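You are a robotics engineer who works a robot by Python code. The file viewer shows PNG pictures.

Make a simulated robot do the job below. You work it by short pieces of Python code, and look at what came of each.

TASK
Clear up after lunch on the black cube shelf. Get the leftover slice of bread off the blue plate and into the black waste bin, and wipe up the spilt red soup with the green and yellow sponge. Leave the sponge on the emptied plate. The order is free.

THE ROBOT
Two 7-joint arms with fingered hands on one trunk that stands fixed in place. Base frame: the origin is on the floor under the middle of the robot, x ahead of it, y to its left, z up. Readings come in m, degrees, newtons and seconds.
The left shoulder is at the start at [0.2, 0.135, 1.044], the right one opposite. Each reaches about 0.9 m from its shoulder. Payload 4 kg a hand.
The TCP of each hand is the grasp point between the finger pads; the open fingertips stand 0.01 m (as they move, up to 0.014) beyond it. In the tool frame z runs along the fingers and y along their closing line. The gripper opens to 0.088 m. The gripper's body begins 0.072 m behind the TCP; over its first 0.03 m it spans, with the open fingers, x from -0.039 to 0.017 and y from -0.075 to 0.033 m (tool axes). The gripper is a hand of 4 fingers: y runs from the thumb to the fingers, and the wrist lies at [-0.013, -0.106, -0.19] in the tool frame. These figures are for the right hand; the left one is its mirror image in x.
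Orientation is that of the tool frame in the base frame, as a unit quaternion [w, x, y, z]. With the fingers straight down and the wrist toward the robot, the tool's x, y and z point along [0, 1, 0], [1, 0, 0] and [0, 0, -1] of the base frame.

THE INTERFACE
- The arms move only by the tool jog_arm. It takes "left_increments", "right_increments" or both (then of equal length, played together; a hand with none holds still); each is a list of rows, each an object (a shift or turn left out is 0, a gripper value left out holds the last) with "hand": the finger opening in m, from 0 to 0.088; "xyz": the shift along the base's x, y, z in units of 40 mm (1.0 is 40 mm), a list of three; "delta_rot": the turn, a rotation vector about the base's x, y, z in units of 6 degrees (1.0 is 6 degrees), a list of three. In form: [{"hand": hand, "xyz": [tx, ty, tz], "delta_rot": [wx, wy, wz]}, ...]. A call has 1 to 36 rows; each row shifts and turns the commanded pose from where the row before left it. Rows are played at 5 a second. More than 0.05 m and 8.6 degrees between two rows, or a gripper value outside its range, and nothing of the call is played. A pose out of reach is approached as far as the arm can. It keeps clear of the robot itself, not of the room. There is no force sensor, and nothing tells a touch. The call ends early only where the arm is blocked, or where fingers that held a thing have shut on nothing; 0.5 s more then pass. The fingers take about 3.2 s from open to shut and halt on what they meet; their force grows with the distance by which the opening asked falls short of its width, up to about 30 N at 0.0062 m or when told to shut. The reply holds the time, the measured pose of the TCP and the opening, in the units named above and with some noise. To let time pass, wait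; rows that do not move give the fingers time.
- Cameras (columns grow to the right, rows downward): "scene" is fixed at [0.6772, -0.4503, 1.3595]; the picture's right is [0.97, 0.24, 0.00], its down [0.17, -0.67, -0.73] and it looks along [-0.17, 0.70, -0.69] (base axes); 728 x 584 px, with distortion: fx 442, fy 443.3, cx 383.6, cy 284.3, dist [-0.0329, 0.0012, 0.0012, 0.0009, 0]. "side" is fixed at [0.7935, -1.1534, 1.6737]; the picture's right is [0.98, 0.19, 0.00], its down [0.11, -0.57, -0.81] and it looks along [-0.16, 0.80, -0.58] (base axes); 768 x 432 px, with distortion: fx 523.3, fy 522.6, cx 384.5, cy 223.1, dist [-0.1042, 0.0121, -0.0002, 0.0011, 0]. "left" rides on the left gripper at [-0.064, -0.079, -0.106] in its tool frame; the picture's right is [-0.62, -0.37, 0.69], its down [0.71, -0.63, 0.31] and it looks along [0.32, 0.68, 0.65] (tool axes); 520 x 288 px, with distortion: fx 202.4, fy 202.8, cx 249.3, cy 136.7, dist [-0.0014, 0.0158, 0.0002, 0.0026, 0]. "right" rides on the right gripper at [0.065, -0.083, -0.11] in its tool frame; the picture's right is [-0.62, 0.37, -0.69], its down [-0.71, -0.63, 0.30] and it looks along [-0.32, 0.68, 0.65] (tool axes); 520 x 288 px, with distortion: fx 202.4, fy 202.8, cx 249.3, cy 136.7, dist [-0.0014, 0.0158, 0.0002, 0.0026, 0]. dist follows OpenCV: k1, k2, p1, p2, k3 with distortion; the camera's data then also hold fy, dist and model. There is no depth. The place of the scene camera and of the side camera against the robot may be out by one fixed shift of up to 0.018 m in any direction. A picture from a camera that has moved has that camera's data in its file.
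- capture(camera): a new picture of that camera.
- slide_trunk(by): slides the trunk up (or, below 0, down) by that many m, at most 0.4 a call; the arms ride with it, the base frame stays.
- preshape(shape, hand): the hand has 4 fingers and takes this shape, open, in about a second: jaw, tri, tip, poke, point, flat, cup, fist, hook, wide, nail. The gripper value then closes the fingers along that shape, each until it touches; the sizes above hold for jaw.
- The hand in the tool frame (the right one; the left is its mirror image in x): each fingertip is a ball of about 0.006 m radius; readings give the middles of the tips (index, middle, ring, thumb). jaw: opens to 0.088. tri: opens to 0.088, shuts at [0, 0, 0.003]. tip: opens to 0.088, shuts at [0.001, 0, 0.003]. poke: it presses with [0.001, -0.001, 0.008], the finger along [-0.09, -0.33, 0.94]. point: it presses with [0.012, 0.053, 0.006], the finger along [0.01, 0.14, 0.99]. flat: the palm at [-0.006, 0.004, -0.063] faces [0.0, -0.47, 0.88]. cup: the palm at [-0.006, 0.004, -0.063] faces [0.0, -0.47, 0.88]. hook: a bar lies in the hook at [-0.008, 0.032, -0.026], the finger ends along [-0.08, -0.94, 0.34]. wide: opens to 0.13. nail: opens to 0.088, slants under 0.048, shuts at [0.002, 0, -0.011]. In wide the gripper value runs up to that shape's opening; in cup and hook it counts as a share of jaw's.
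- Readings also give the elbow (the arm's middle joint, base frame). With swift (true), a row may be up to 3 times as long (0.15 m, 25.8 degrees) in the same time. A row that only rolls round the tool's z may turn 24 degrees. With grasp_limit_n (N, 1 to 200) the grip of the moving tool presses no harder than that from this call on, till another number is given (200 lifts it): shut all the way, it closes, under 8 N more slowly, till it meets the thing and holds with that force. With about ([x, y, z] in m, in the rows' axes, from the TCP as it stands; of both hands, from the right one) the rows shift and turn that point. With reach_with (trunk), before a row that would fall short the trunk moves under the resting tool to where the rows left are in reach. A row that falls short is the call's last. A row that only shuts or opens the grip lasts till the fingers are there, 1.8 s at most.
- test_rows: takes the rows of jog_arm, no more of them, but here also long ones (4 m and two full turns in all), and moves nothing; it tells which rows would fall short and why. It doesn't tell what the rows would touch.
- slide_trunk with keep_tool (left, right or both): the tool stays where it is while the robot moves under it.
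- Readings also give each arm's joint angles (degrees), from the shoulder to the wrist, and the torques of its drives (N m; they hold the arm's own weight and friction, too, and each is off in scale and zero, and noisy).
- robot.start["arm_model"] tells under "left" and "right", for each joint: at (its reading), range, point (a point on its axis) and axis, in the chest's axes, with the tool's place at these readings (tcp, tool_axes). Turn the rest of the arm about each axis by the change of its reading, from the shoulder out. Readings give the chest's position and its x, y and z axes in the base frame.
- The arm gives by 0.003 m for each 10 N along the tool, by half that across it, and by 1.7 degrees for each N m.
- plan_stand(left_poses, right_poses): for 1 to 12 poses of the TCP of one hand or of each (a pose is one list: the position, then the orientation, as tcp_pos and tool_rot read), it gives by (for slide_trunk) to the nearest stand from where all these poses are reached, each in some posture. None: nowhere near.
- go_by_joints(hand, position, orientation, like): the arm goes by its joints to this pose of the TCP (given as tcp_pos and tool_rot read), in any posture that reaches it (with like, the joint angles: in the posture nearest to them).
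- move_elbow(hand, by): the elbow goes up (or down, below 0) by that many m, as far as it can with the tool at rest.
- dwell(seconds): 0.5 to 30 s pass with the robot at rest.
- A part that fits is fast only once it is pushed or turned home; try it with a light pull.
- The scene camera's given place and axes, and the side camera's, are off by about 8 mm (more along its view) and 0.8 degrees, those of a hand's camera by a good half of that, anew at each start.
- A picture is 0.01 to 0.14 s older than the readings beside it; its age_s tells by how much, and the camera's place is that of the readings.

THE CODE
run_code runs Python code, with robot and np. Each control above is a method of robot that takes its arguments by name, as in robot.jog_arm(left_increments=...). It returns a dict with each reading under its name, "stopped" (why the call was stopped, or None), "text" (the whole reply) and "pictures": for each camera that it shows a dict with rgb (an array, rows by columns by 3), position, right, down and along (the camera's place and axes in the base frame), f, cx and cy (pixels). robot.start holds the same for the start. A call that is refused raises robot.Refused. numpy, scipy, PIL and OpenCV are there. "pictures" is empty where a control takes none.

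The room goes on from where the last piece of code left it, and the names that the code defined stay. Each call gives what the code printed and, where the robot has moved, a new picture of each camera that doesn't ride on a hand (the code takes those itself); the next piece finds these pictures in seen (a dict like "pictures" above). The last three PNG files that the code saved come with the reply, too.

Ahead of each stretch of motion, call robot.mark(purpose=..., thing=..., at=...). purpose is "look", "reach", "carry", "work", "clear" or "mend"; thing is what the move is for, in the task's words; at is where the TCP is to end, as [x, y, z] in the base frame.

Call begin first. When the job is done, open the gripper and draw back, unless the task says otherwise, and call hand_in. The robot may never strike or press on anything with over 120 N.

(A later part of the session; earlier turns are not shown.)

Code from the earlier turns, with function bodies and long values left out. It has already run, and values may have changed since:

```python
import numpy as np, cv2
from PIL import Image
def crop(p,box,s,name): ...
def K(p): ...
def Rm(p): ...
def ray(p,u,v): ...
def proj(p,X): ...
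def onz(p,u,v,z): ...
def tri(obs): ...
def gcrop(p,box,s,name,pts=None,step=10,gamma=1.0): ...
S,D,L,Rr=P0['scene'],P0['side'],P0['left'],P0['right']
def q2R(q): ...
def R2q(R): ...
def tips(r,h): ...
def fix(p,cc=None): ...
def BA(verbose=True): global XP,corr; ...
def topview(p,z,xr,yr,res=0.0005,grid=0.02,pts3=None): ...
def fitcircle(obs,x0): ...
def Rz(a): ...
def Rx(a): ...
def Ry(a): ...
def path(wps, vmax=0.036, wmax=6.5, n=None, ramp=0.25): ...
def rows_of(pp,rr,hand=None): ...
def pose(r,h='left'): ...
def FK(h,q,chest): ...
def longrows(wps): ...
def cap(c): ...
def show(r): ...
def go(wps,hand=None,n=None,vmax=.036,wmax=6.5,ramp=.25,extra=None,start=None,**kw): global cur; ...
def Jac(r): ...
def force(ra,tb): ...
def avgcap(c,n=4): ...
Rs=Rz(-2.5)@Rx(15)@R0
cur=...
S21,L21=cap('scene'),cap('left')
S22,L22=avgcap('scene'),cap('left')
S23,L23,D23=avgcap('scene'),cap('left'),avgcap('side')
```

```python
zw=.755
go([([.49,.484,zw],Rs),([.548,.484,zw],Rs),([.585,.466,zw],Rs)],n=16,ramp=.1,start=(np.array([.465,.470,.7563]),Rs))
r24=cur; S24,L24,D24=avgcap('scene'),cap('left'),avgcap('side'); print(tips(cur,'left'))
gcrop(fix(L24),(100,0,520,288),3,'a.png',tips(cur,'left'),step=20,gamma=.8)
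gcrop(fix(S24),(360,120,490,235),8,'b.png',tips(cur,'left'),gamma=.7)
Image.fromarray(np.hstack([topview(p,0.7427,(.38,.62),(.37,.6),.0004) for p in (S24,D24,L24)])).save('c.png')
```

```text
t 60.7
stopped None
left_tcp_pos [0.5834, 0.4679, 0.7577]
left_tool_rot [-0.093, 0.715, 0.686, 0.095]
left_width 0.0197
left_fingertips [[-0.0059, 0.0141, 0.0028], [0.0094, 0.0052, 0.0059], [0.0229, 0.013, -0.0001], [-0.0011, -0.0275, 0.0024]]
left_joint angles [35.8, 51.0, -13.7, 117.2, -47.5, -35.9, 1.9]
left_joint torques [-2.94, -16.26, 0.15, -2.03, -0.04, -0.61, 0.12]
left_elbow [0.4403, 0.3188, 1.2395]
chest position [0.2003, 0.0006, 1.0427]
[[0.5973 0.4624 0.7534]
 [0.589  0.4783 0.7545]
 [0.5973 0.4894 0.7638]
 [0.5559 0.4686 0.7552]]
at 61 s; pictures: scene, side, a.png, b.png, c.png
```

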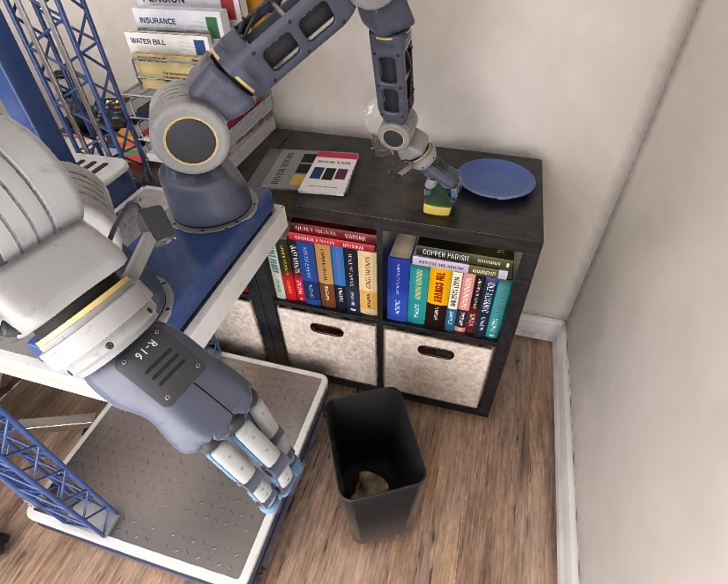

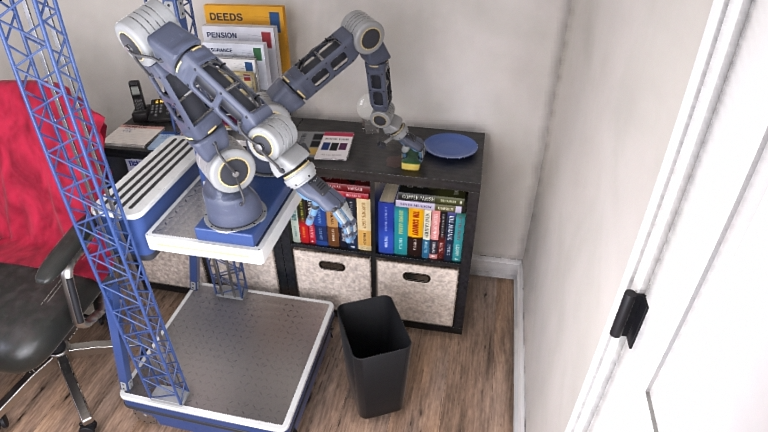

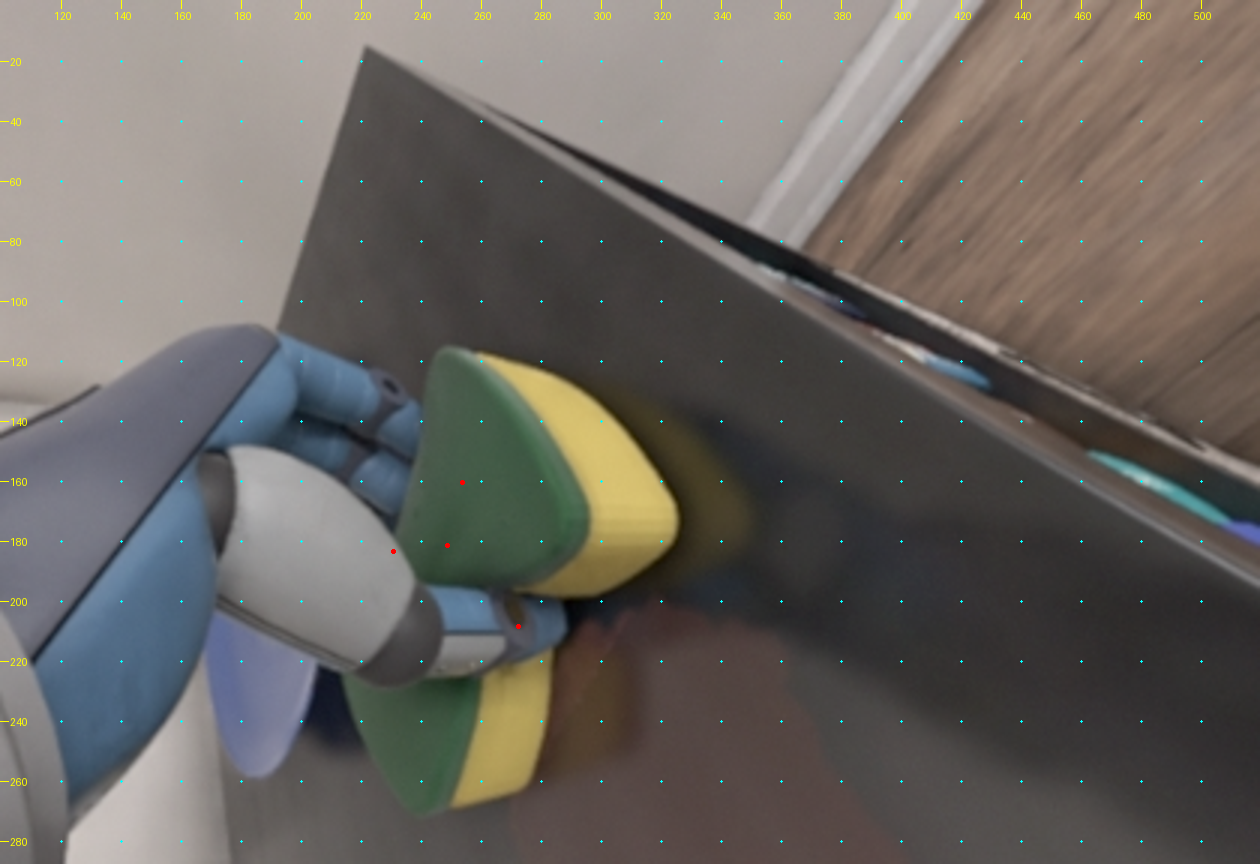

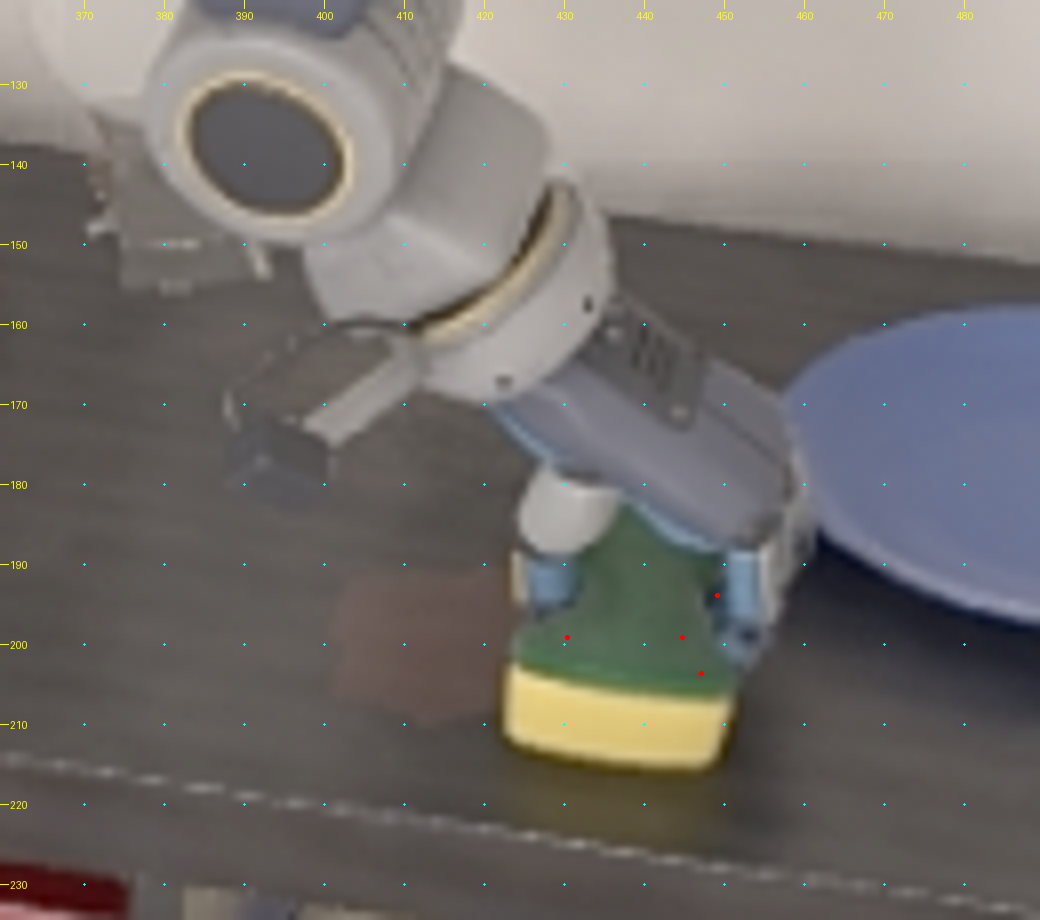

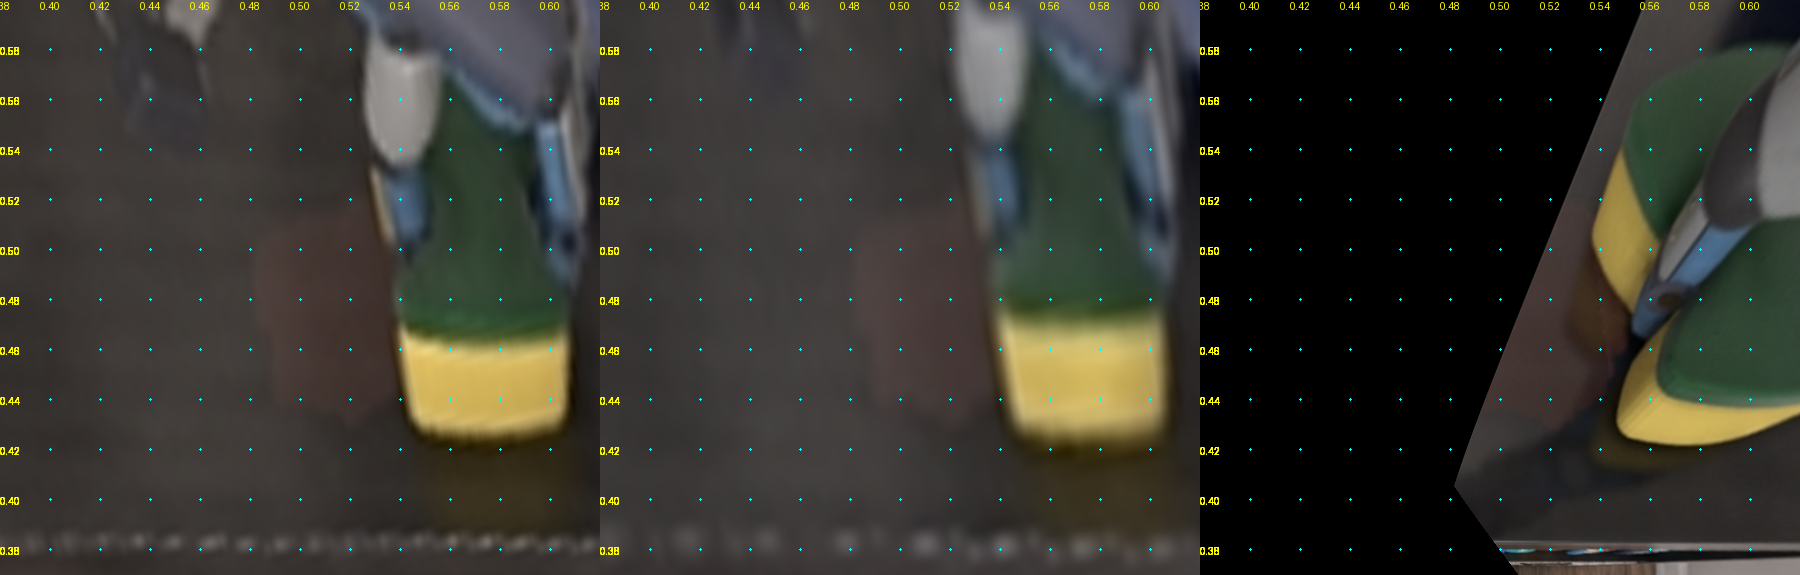

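```python
def redmap(p,xr=(.42,.62),yr=(.39,.56),res=.0004,lo=-2,hi=22):
    im=topview(p,0.7427,xr,yr,res,grid=10).astype(float)
    r=im[...,0]-(im[...,1]+im[...,2])/2
    out=cv2.applyColorMap(np.clip((r-lo)/(hi-lo)*255,0,255).astype(np.uint8),cv2.COLORMAP_TURBO)[...,::-1]
    return out
def samp(p,x,y,h=.004):
    im=topview(p,0.7427,(x-h,x+h),(y-h,y+h),.001,grid=10).astype(float); return im.reshape(-1,3).mean(0).round(1)
for n,p in (('S21',S21),('S23',S23),('S24',S24),('D23',D23),('D24',D24)):
    print(n,'mid',samp(p,.52,.475),'rear',samp(p,.52,.505),'tip',samp(p,.519,.436,.002),'clean',samp(p,.51,.545),samp(p,.70,.43))
Image.fromarray(np.vstack([np.hstack([redmap(p) for p in row]) for row in ((S23,D23,L23),(S24,D24,L24))])).save('a.png')
```

```text
S21 mid [120.9  71.3  62.1] rear [116.9  75.4  67.3] tip [64.6 46.6 44.2] clean [53.2 47.  32. ] [55.7 51.6 48.6]
S23 mid [70.9 51.9 47.1] rear [72.2 55.8 51.3] tip [64.5 48.2 44.5] clean [51.9 47.8 45.2] [56.7 52.7 49.4]
S24 mid [64.7 50.3 46.1] rear [66.4 52.5 48.7] tip [62.9 50.5 47. ] clean [51.7 47.3 44.2] [56.5 52.6 50.1]
D23 mid [73.9 57.1 55. ] rear [74.6 60.2 58.6] tip [66.8 54.2 52.1] clean [53.1 50.4 49.5] [57.3 54.8 55.8]
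D24 mid [68.2 55.7 53.9] rear [69.  57.8 56.2] tip [65.1 56.4 54.4] clean [52.9 50.  50. ] [56.6 53.8 54.4]
at 61 s; pictures: a.png
```

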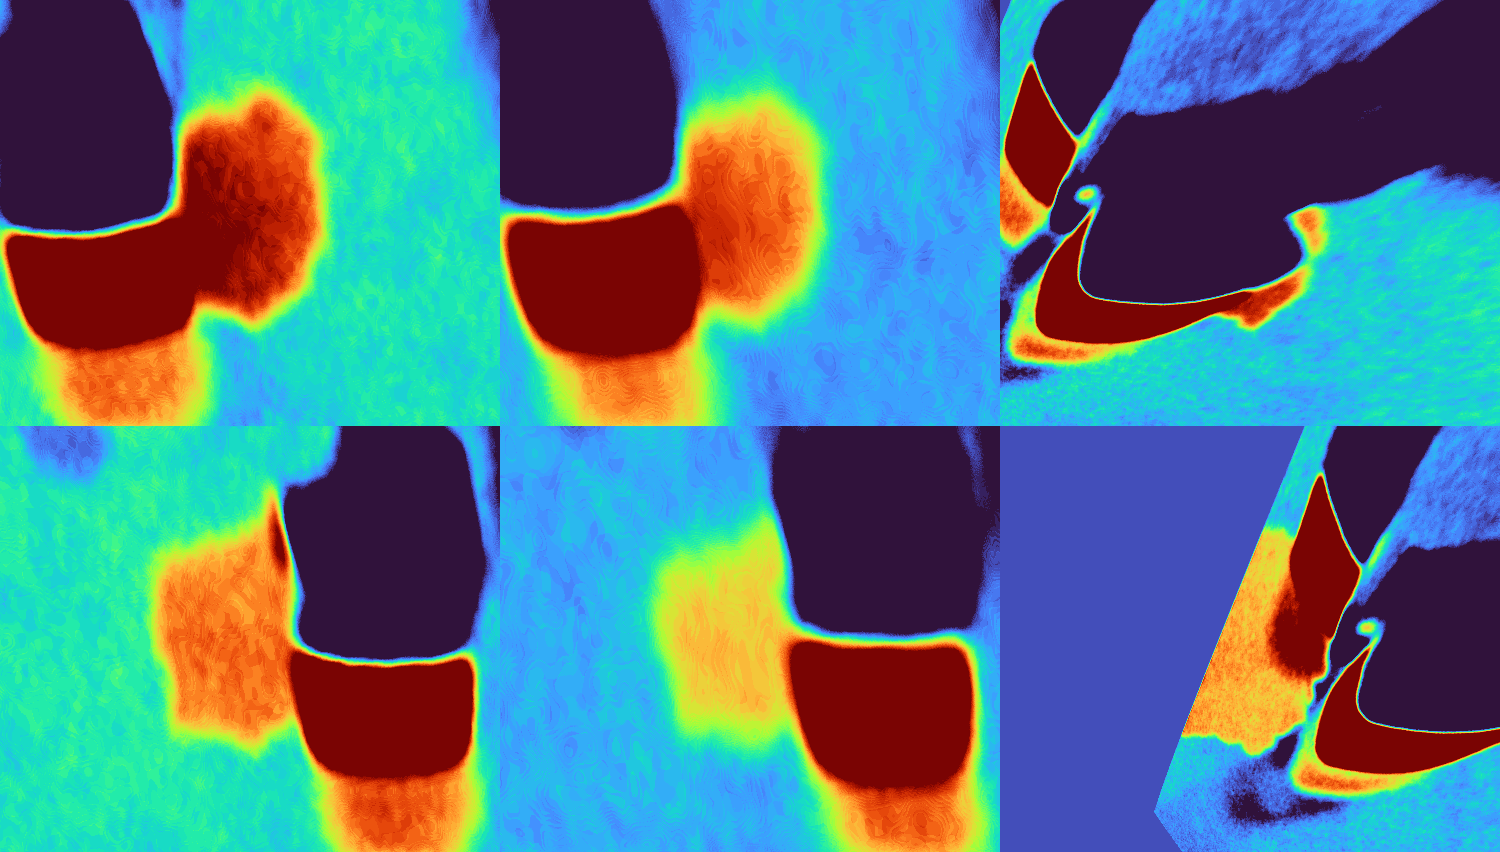

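```python
go([([.555,.452,zw],Rs),([.485,.452,zw],Rs),([.452,.462,zw],Rs)],n=15,ramp=.1,start=(np.array([.585,.466,zw]),Rs))
r25=cur; S25,L25,D25=avgcap('scene'),cap('left'),avgcap('side'); print(tips(cur,'left'))
gcrop(fix(L25),(100,0,520,288),3,'a.png',tips(cur,'left'),step=20,gamma=.8)
gcrop(fix(S25),(340,120,470,235),8,'b.png',tips(cur,'left'),gamma=.7)
for n,p in (('S25',S25),('D25',D25)):
    print(n,'mid',samp(p,.52,.475),'rear',samp(p,.52,.508,.003),'tip',samp(p,.519,.436,.002),'clean',samp(p,.51,.545),samp(p,.70,.43))
Image.fromarray(np.vstack([np.hstack([redmap(p) for p in row]) for row in ((S24,D24,L24),(S25,D25,L25))])).save('c.png')
```

```text
t 64.0
stopped None
left_tcp_pos [0.4545, 0.4615, 0.7561]
left_tool_rot [-0.091, 0.717, 0.684, 0.097]
left_width 0.0185
left_fingertips [[-0.0047, 0.0152, 0.003], [0.0096, 0.0061, 0.006], [0.0238, 0.0129, 0.0001], [-0.0018, -0.0262, 0.0021]]
left_joint angles [44.3, 49.6, -21.5, 132.7, -52.7, -51.9, -9.3]
left_joint torques [1.09, -13.39, -3.1, -0.66, 0.14, 0.68, 0.04]
left_elbow [0.4036, 0.3513, 1.2518]
chest position [0.2004, 0.0005, 1.0427]
[[0.4695 0.457  0.752 ]
 [0.4611 0.472  0.7529]
 [0.4685 0.4838 0.7623]
 [0.4283 0.4616 0.7535]]
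S25 mid [63.  51.7 48.4] rear [66.7 55.9 53.2] tip [59.  49.  45.6] clean [54.  49.7 46.7] [56.8 52.  49.6]
D25 mid [66.5 57.2 55.9] rear [67.5 60.  58.6] tip [61.9 55.2 53. ] clean [54.4 51.3 50.4] [56.8 54.8 55.6]
at 64 s; pictures: scene, side, a.png, b.png, c.png
```

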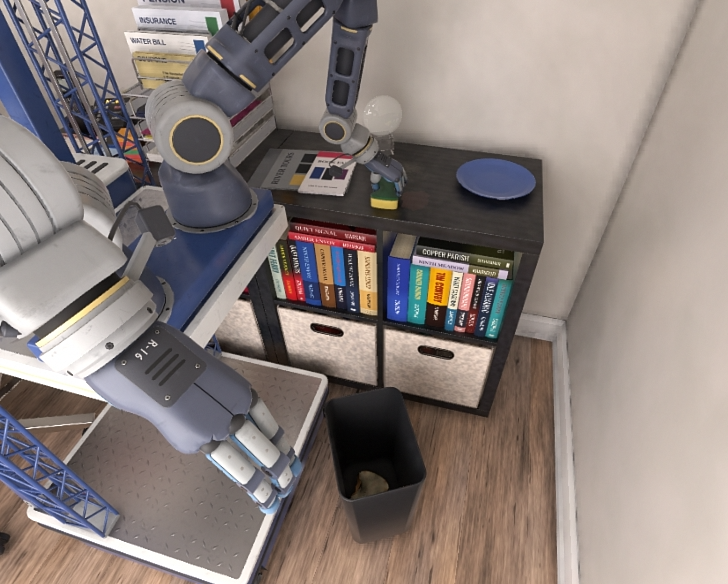

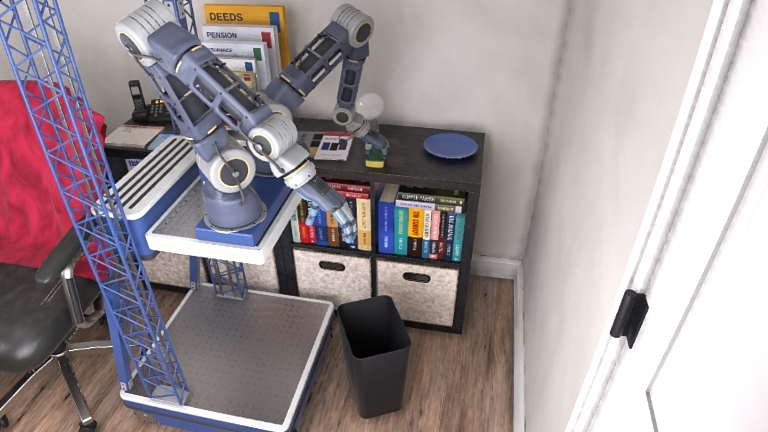

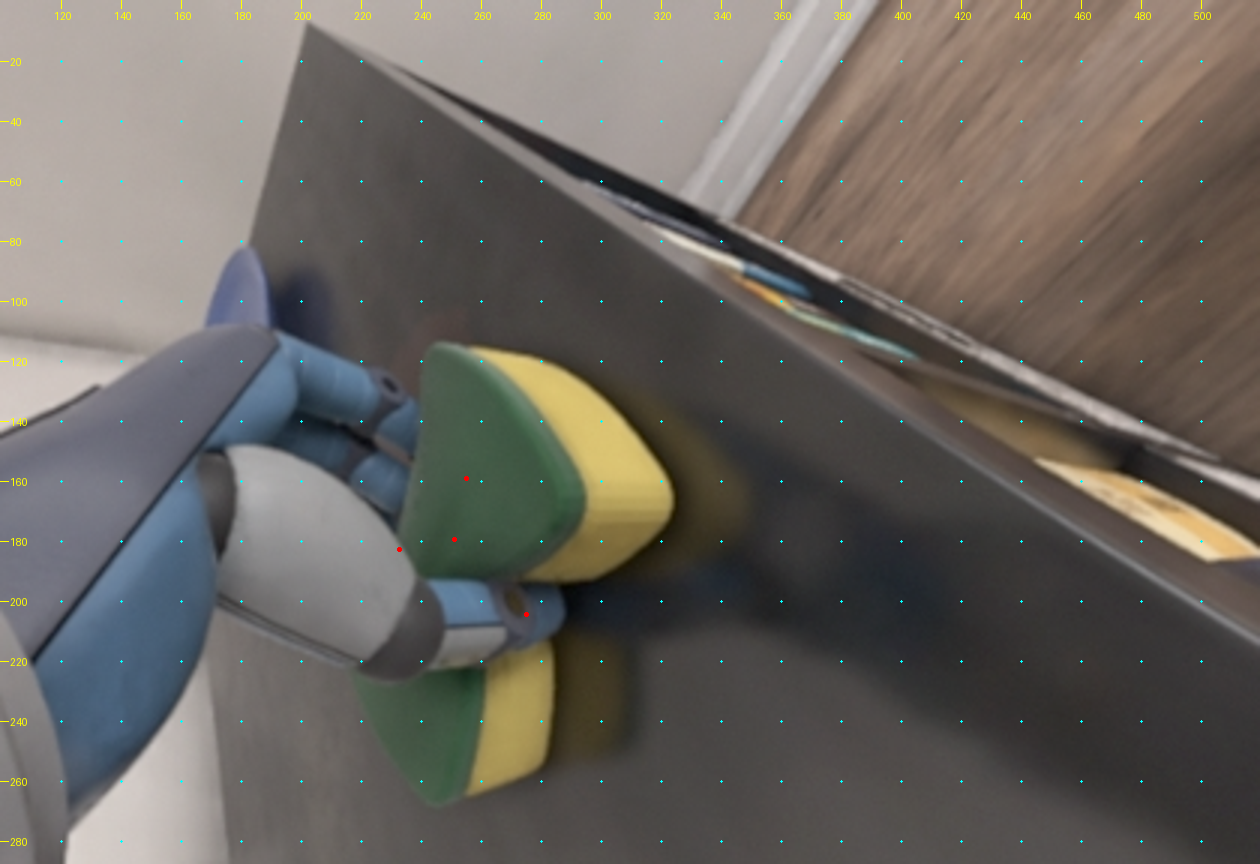

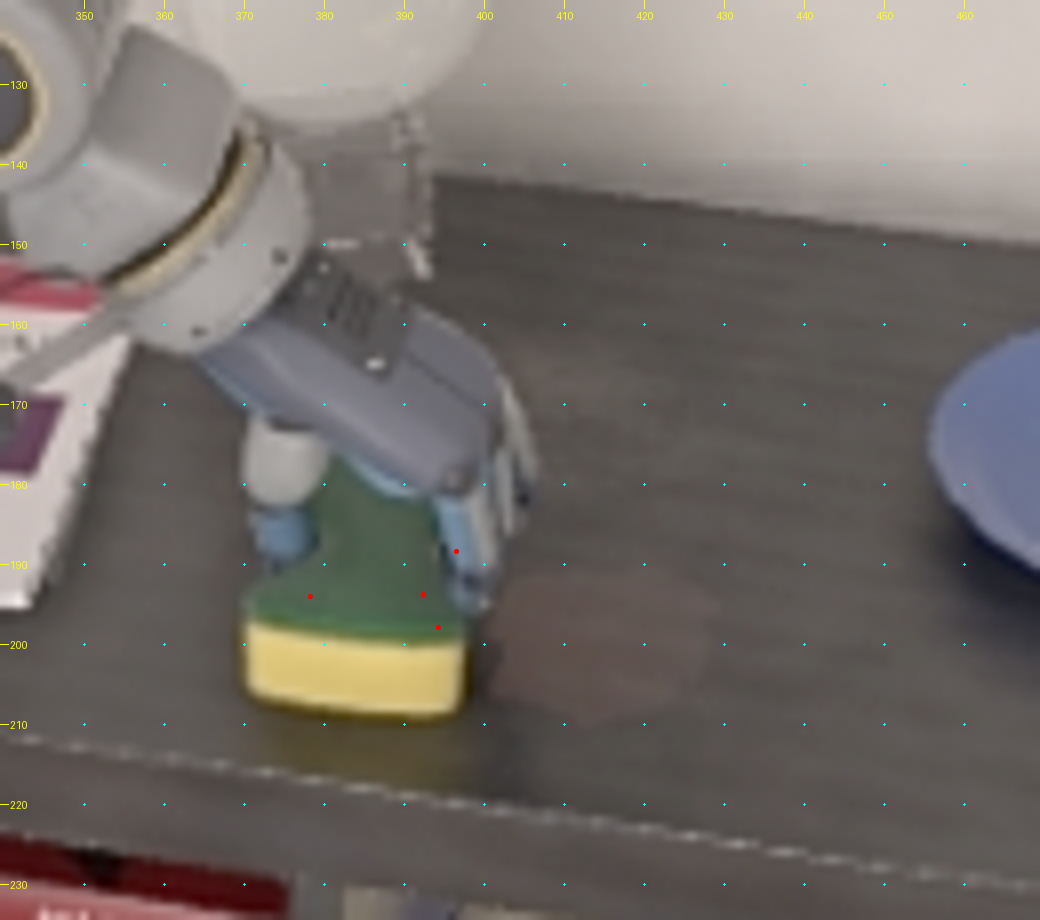

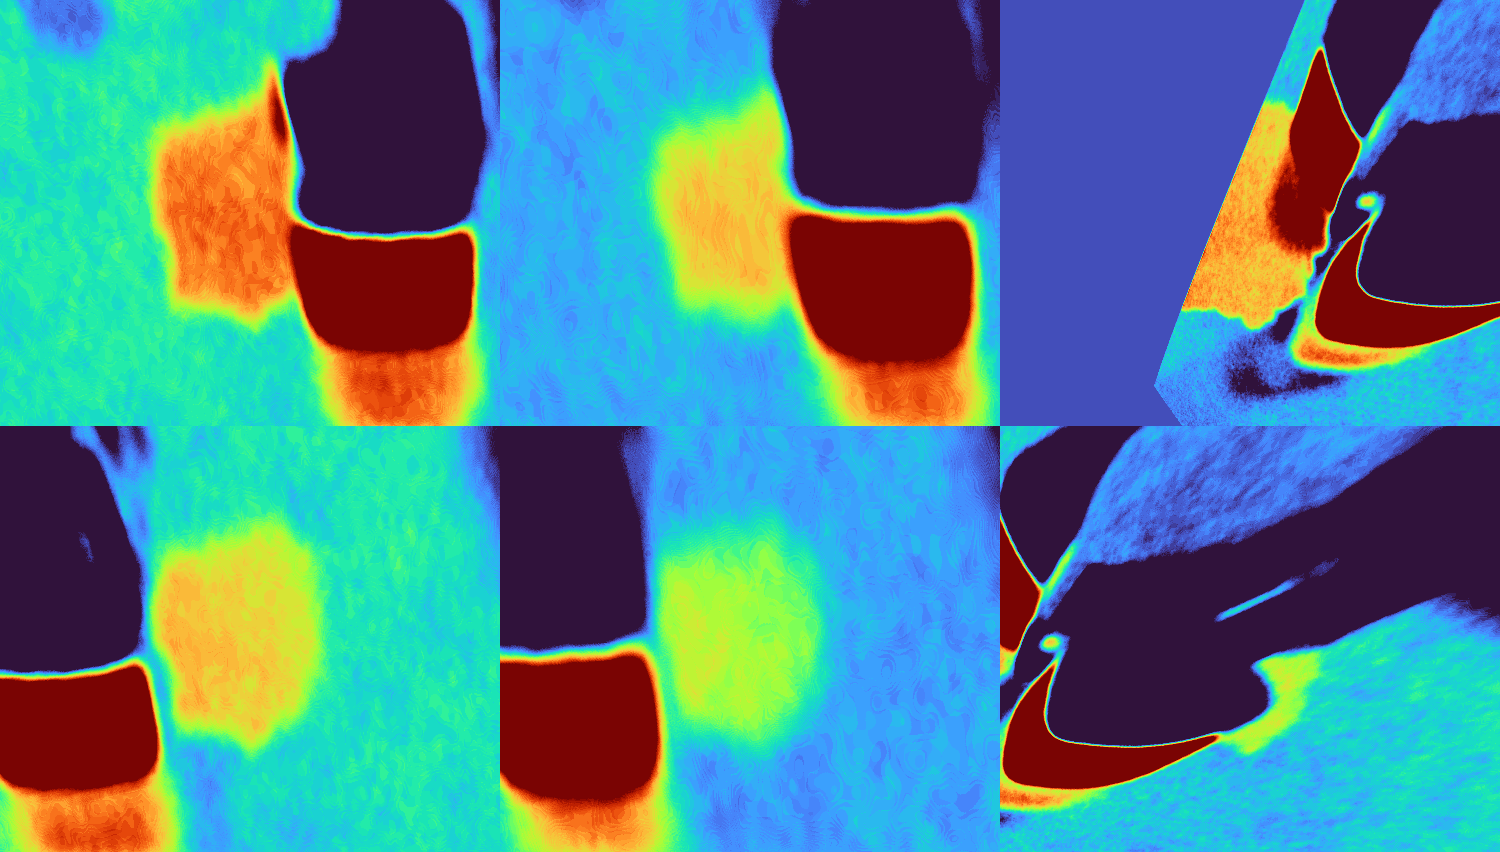

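```python
go([([.48,.477,zw],Rs),([.55,.479,zw],Rs)],n=9,ramp=.15,start=(np.array([.452,.462,zw]),Rs))
robot.mark(purpose='carry',thing='green and yellow sponge',at=[.705,.599,.767])
go([([.572,.49,.795],Rs),([.675,.575,.80],Rs),([.705,.599,.767],Rs)],n=13,start=(np.array([.55,.479,zw]),Rs))
r26=cur; S26,L26,D26=avgcap('scene'),cap('left'),avgcap('side'); print(tips(cur,'left'))
gcrop(fix(L26),(100,0,520,288),3,'a.png',tips(cur,'left'),step=20,gamma=.8)
gcrop(fix(S26),(340,100,550,235),6,'b.png',tips(cur,'left'),gamma=.7)
for n,p in (('S26',S26),('D26',D26)):
    print(n,'mid',samp(p,.52,.475),'rear',samp(p,.52,.508,.003),'tip',samp(p,.519,.436,.002),'clean',samp(p,.51,.545),samp(p,.70,.43))
Image.fromarray(np.hstack([redmap(p,(.36,.66),(.37,.62)) for p in (S26,D26)])).save('c.png')
```

```text
t 66.2
stopped None
left_tcp_pos [0.5485, 0.4791, 0.7556]
left_tool_rot [-0.093, 0.716, 0.685, 0.094]
left_width 0.0192
left_fingertips [[-0.0043, 0.0138, 0.0029], [0.0096, 0.0054, 0.0053], [0.0238, 0.0129, 0.0001], [-0.0011, -0.0286, 0.0019]]
left_joint angles [38.6, 50.7, -16.0, 119.9, -50.8, -39.6, 1.1]
left_joint torques [-2.4, -16.65, 0.01, -2.38, 0.09, -0.67, 0.06]
left_elbow [0.4319, 0.3334, 1.2442]
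chest position [0.2003, 0.0006, 1.0427]
t 69.3
stopped None
left_tcp_pos [0.7055, 0.5992, 0.7674]
left_tool_rot [-0.092, 0.716, 0.685, 0.094]
left_width 0.0187
left_fingertips [[-0.0048, 0.0155, 0.0032], [0.0103, 0.0056, 0.0067], [0.0238, 0.0129, 0.0001], [-0.0017, -0.0276, 0.001]]
left_joint angles [40.1, 65.4, -12.9, 72.6, -97.3, -27.5, 58.6]
left_joint torques [-0.75, -22.82, -1.35, -5.0, 0.22, -0.13, 0.06]
left_elbow [0.4582, 0.3611, 1.1603]
chest position [0.2005, 0.0007, 1.0427]
[[0.7208 0.5947 0.763 ]
 [0.7116 0.6106 0.7636]
 [0.7194 0.6216 0.7735]
 [0.6779 0.599  0.7661]]
S26 mid [65.3 57.1 54. ] rear [65.8 58.8 54.8] tip [63.1 57.  53.5] clean [56.2 52.3 49.5] [29.9 30.3 32.4]
D26 mid [68.4 61.8 61.1] rear [67.8 62.1 61. ] tip [66.  60.6 60. ] clean [57.1 54.  53.6] [39.4 39.2 42.1]
at 69 s; pictures: scene, side, a.png, b.png, c.png
```

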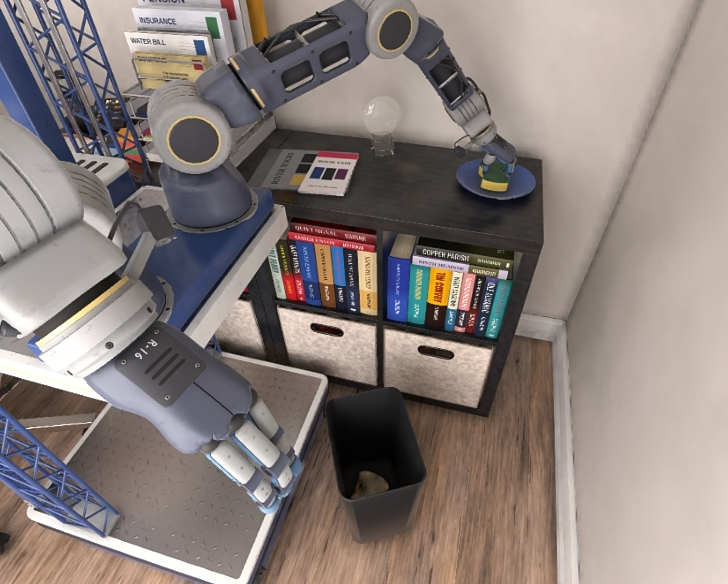

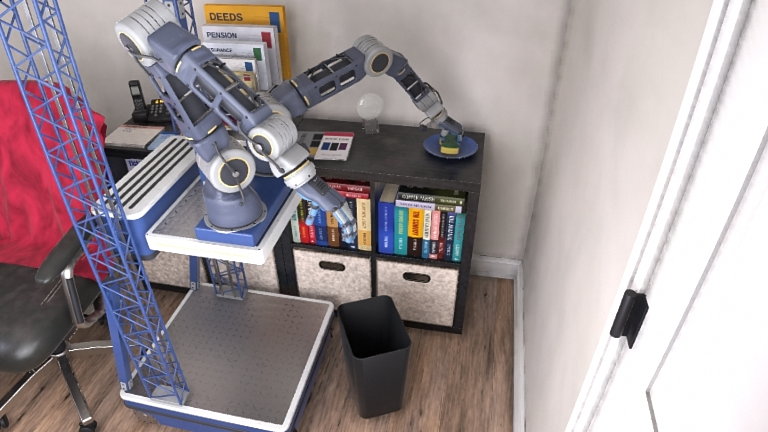

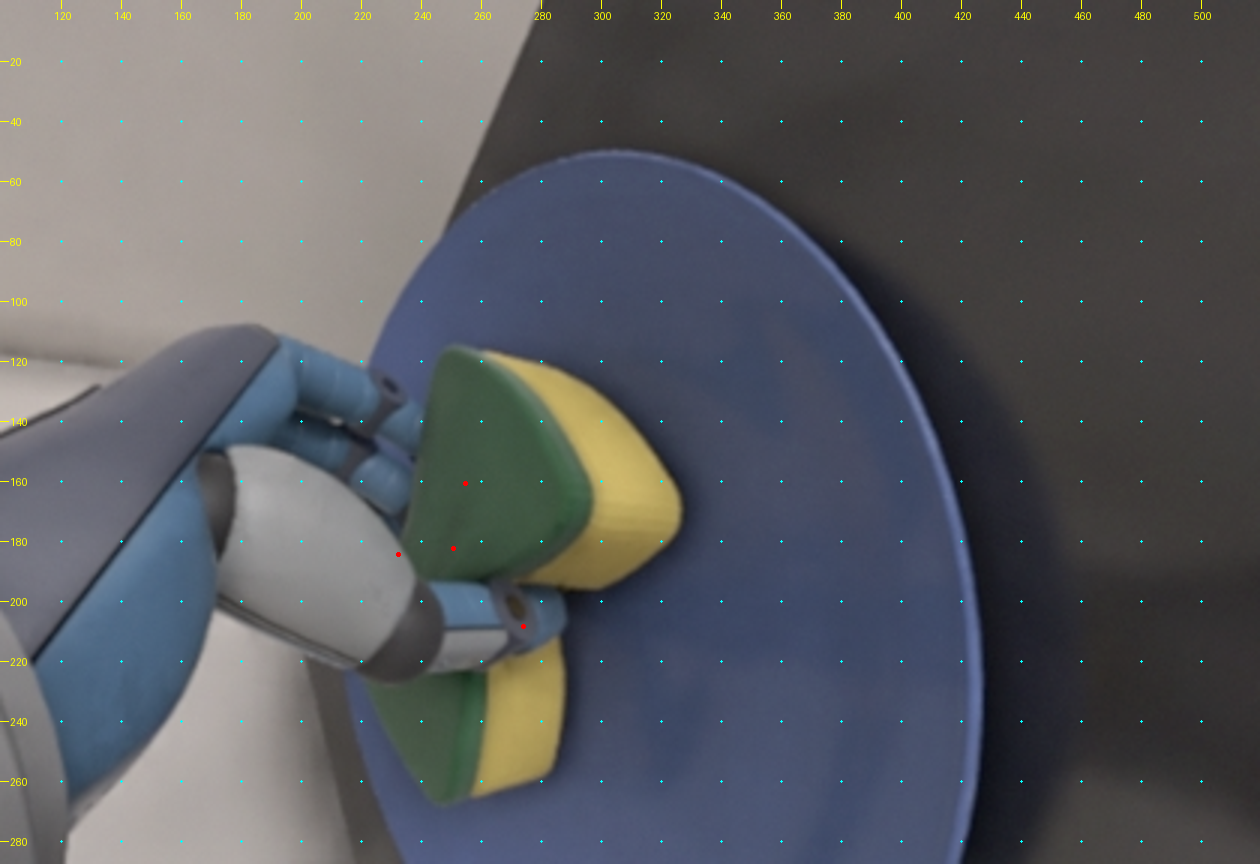

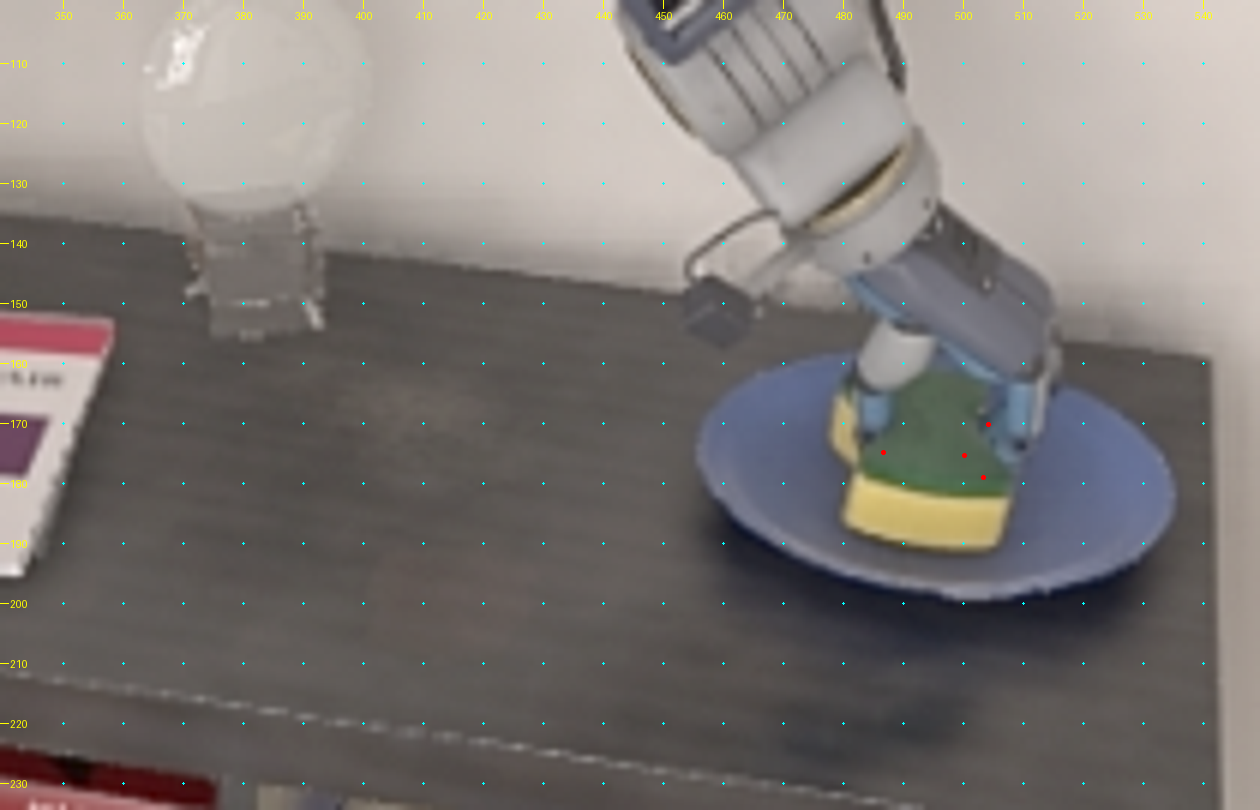

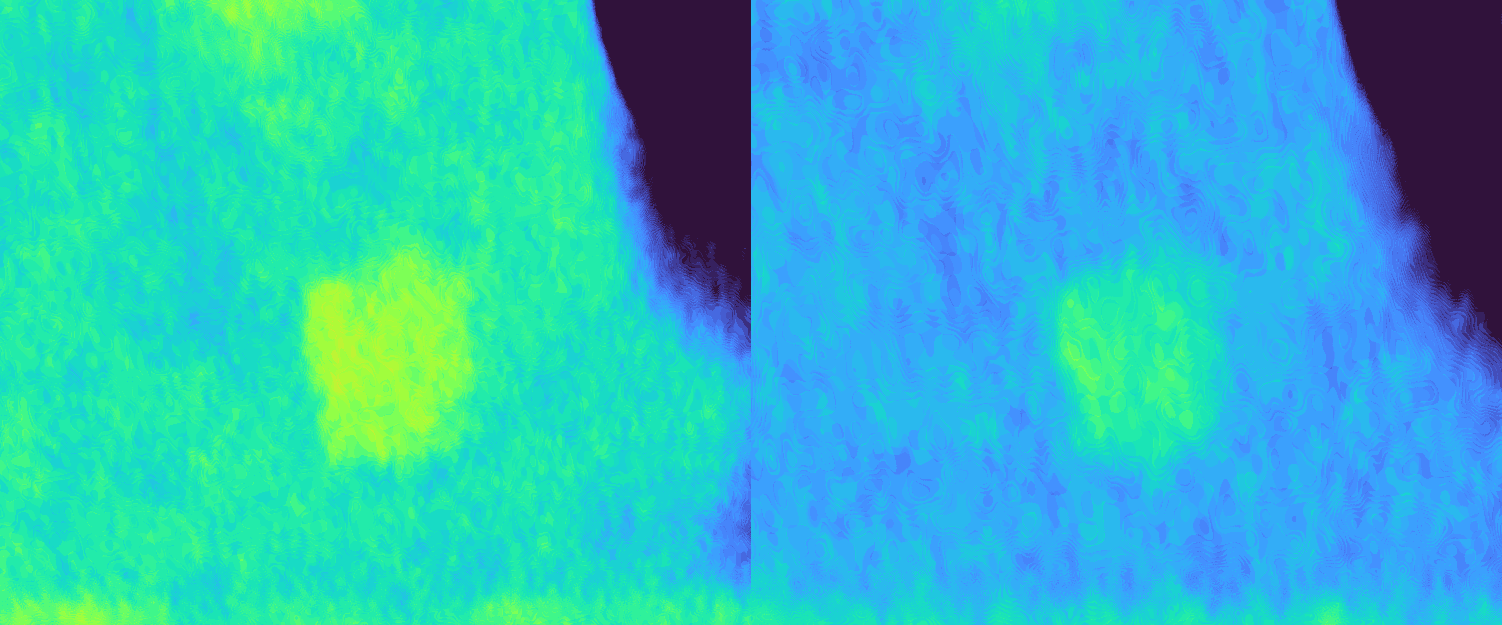

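```python
robot.mark(purpose='clear',thing='green and yellow sponge',at=[.62,.50,.92])
cur=robot.jog_arm(left_increments=[{'hand':0.092}]); show(cur)
L27=cap('left')
if cur['left_width']>0.085:
    go([([.699,.592,.82],Rs),([.62,.50,.92],Rs)],n=11,ramp=.35)
r28=cur; S28,L28,D28=avgcap('scene'),avgcap('left'),avgcap('side')
Image.fromarray(np.vstack([L27['rgb'],L28['rgb']])).resize((1040,1152),Image.BICUBIC).save('a.png')
gcrop(fix(S28),(340,85,550,235),6,'b.png',gamma=.8)
```

```text
t 70.2
stopped None
left_tcp_pos [0.7063, 0.599, 0.7683]
left_tool_rot [-0.091, 0.717, 0.685, 0.094]
left_width 0.0913
left_fingertips [[-0.005, 0.0522, 0.0006], [0.0085, 0.0522, 0.0026], [0.0236, 0.0536, -0.0012], [-0.0003, -0.0532, -0.0004]]
left_joint angles [40.2, 65.4, -12.8, 72.6, -97.2, -27.5, 58.4]
left_joint torques [-0.42, -23.44, -1.33, -5.05, 0.26, -0.03, 0.04]
left_elbow [0.4582, 0.3611, 1.1603]
chest position [0.2006, 0.0007, 1.0426]
t 72.8
stopped None
left_tcp_pos [0.6184, 0.5004, 0.9205]
left_tool_rot [-0.092, 0.716, 0.685, 0.094]
left_width 0.0922
left_fingertips [[-0.005, 0.0522, 0.0006], [0.0085, 0.0522, 0.0026], [0.0236, 0.0536, -0.0012], [-0.0005, -0.0525, -0.0007]]
left_joint angles [34.8, 33.0, -15.8, 108.2, -95.0, -26.5, 51.5]
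left_joint torques [-1.14, -16.67, -1.06, -4.65, 0.16, -0.18, 0.05]
left_elbow [0.3782, 0.2704, 1.3273]
chest position [0.2005, 0.0006, 1.0427]
at 73 s; pictures: scene, side, a.png, b.png
```

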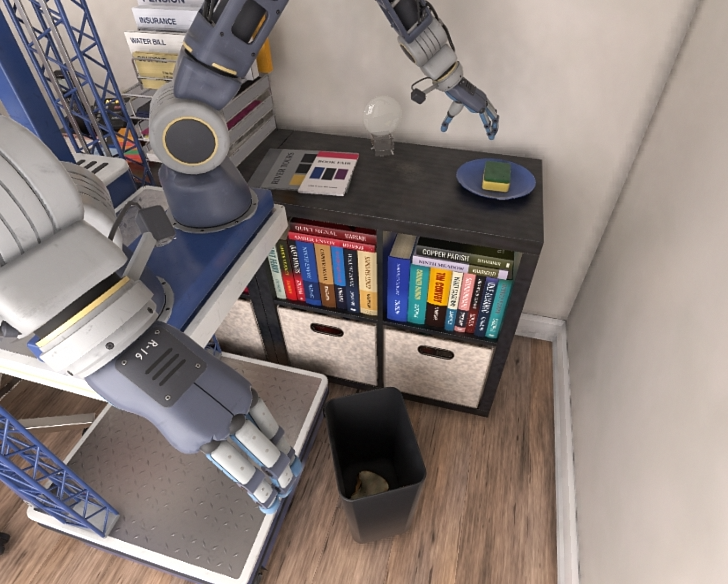

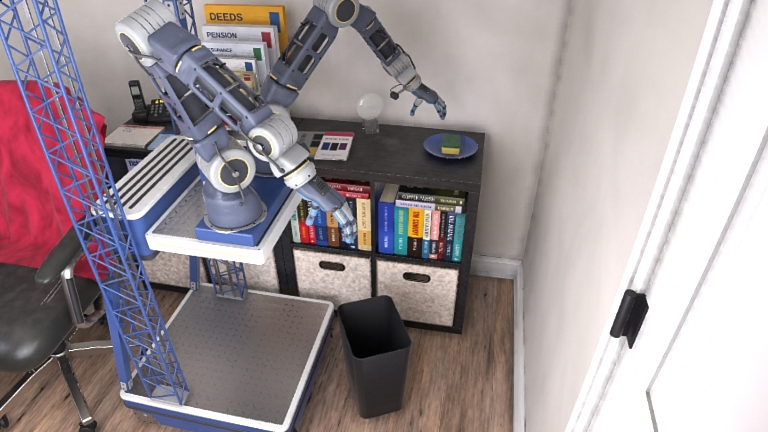

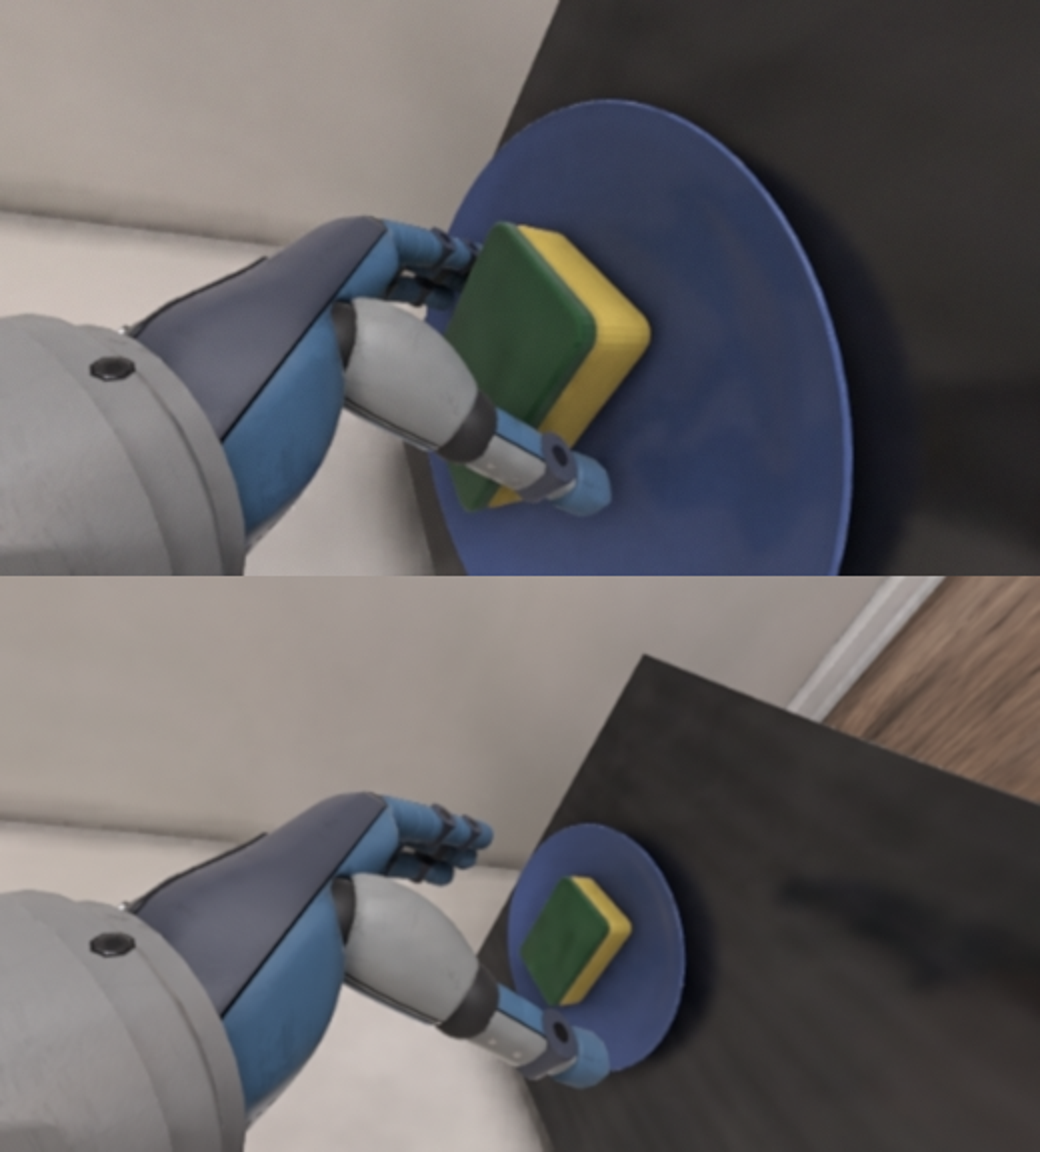

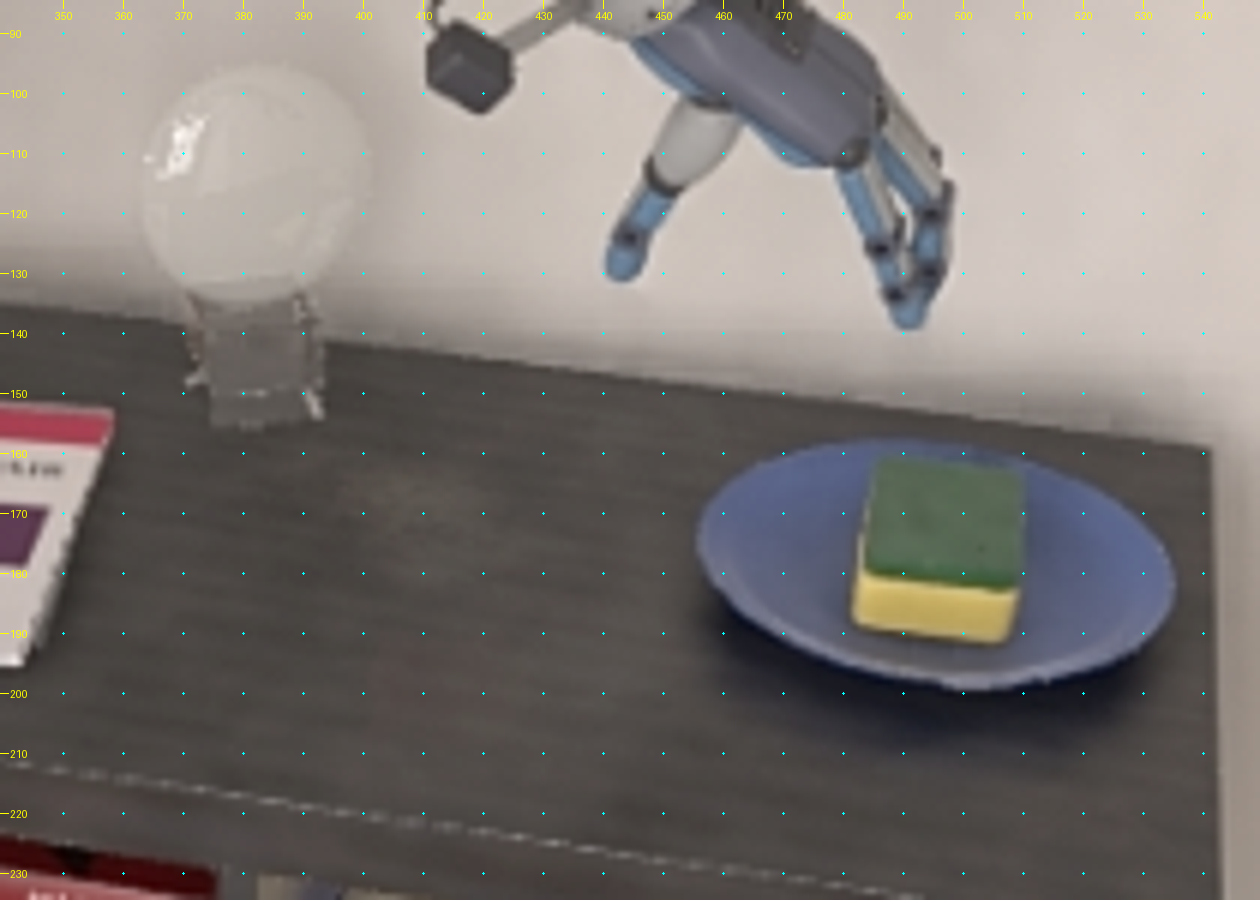

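```python
for n,p in (('S21',S21),('S23',S23),('S24',S24),('S25',S25),('S26',S26),('S28',S28)):
    m=samp(p,.515,.475,.012); print(n,round(m[0]-(m[1]+m[2])/2-5.6,1))
Image.fromarray(np.hstack([S['rgb'],S28['rgb']])).save('a.png')
Image.fromarray(np.clip(np.abs(S['rgb'].astype(int)-S28['rgb'])*3,0,255).astype(np.uint8)).resize((1456,1168)).save('b.png')
```

```text
S21 48.1
S23 15.9
S24 10.9
S25 7.7
S26 4.1
S28 2.8
at 73 s; pictures: a.png, b.png
```

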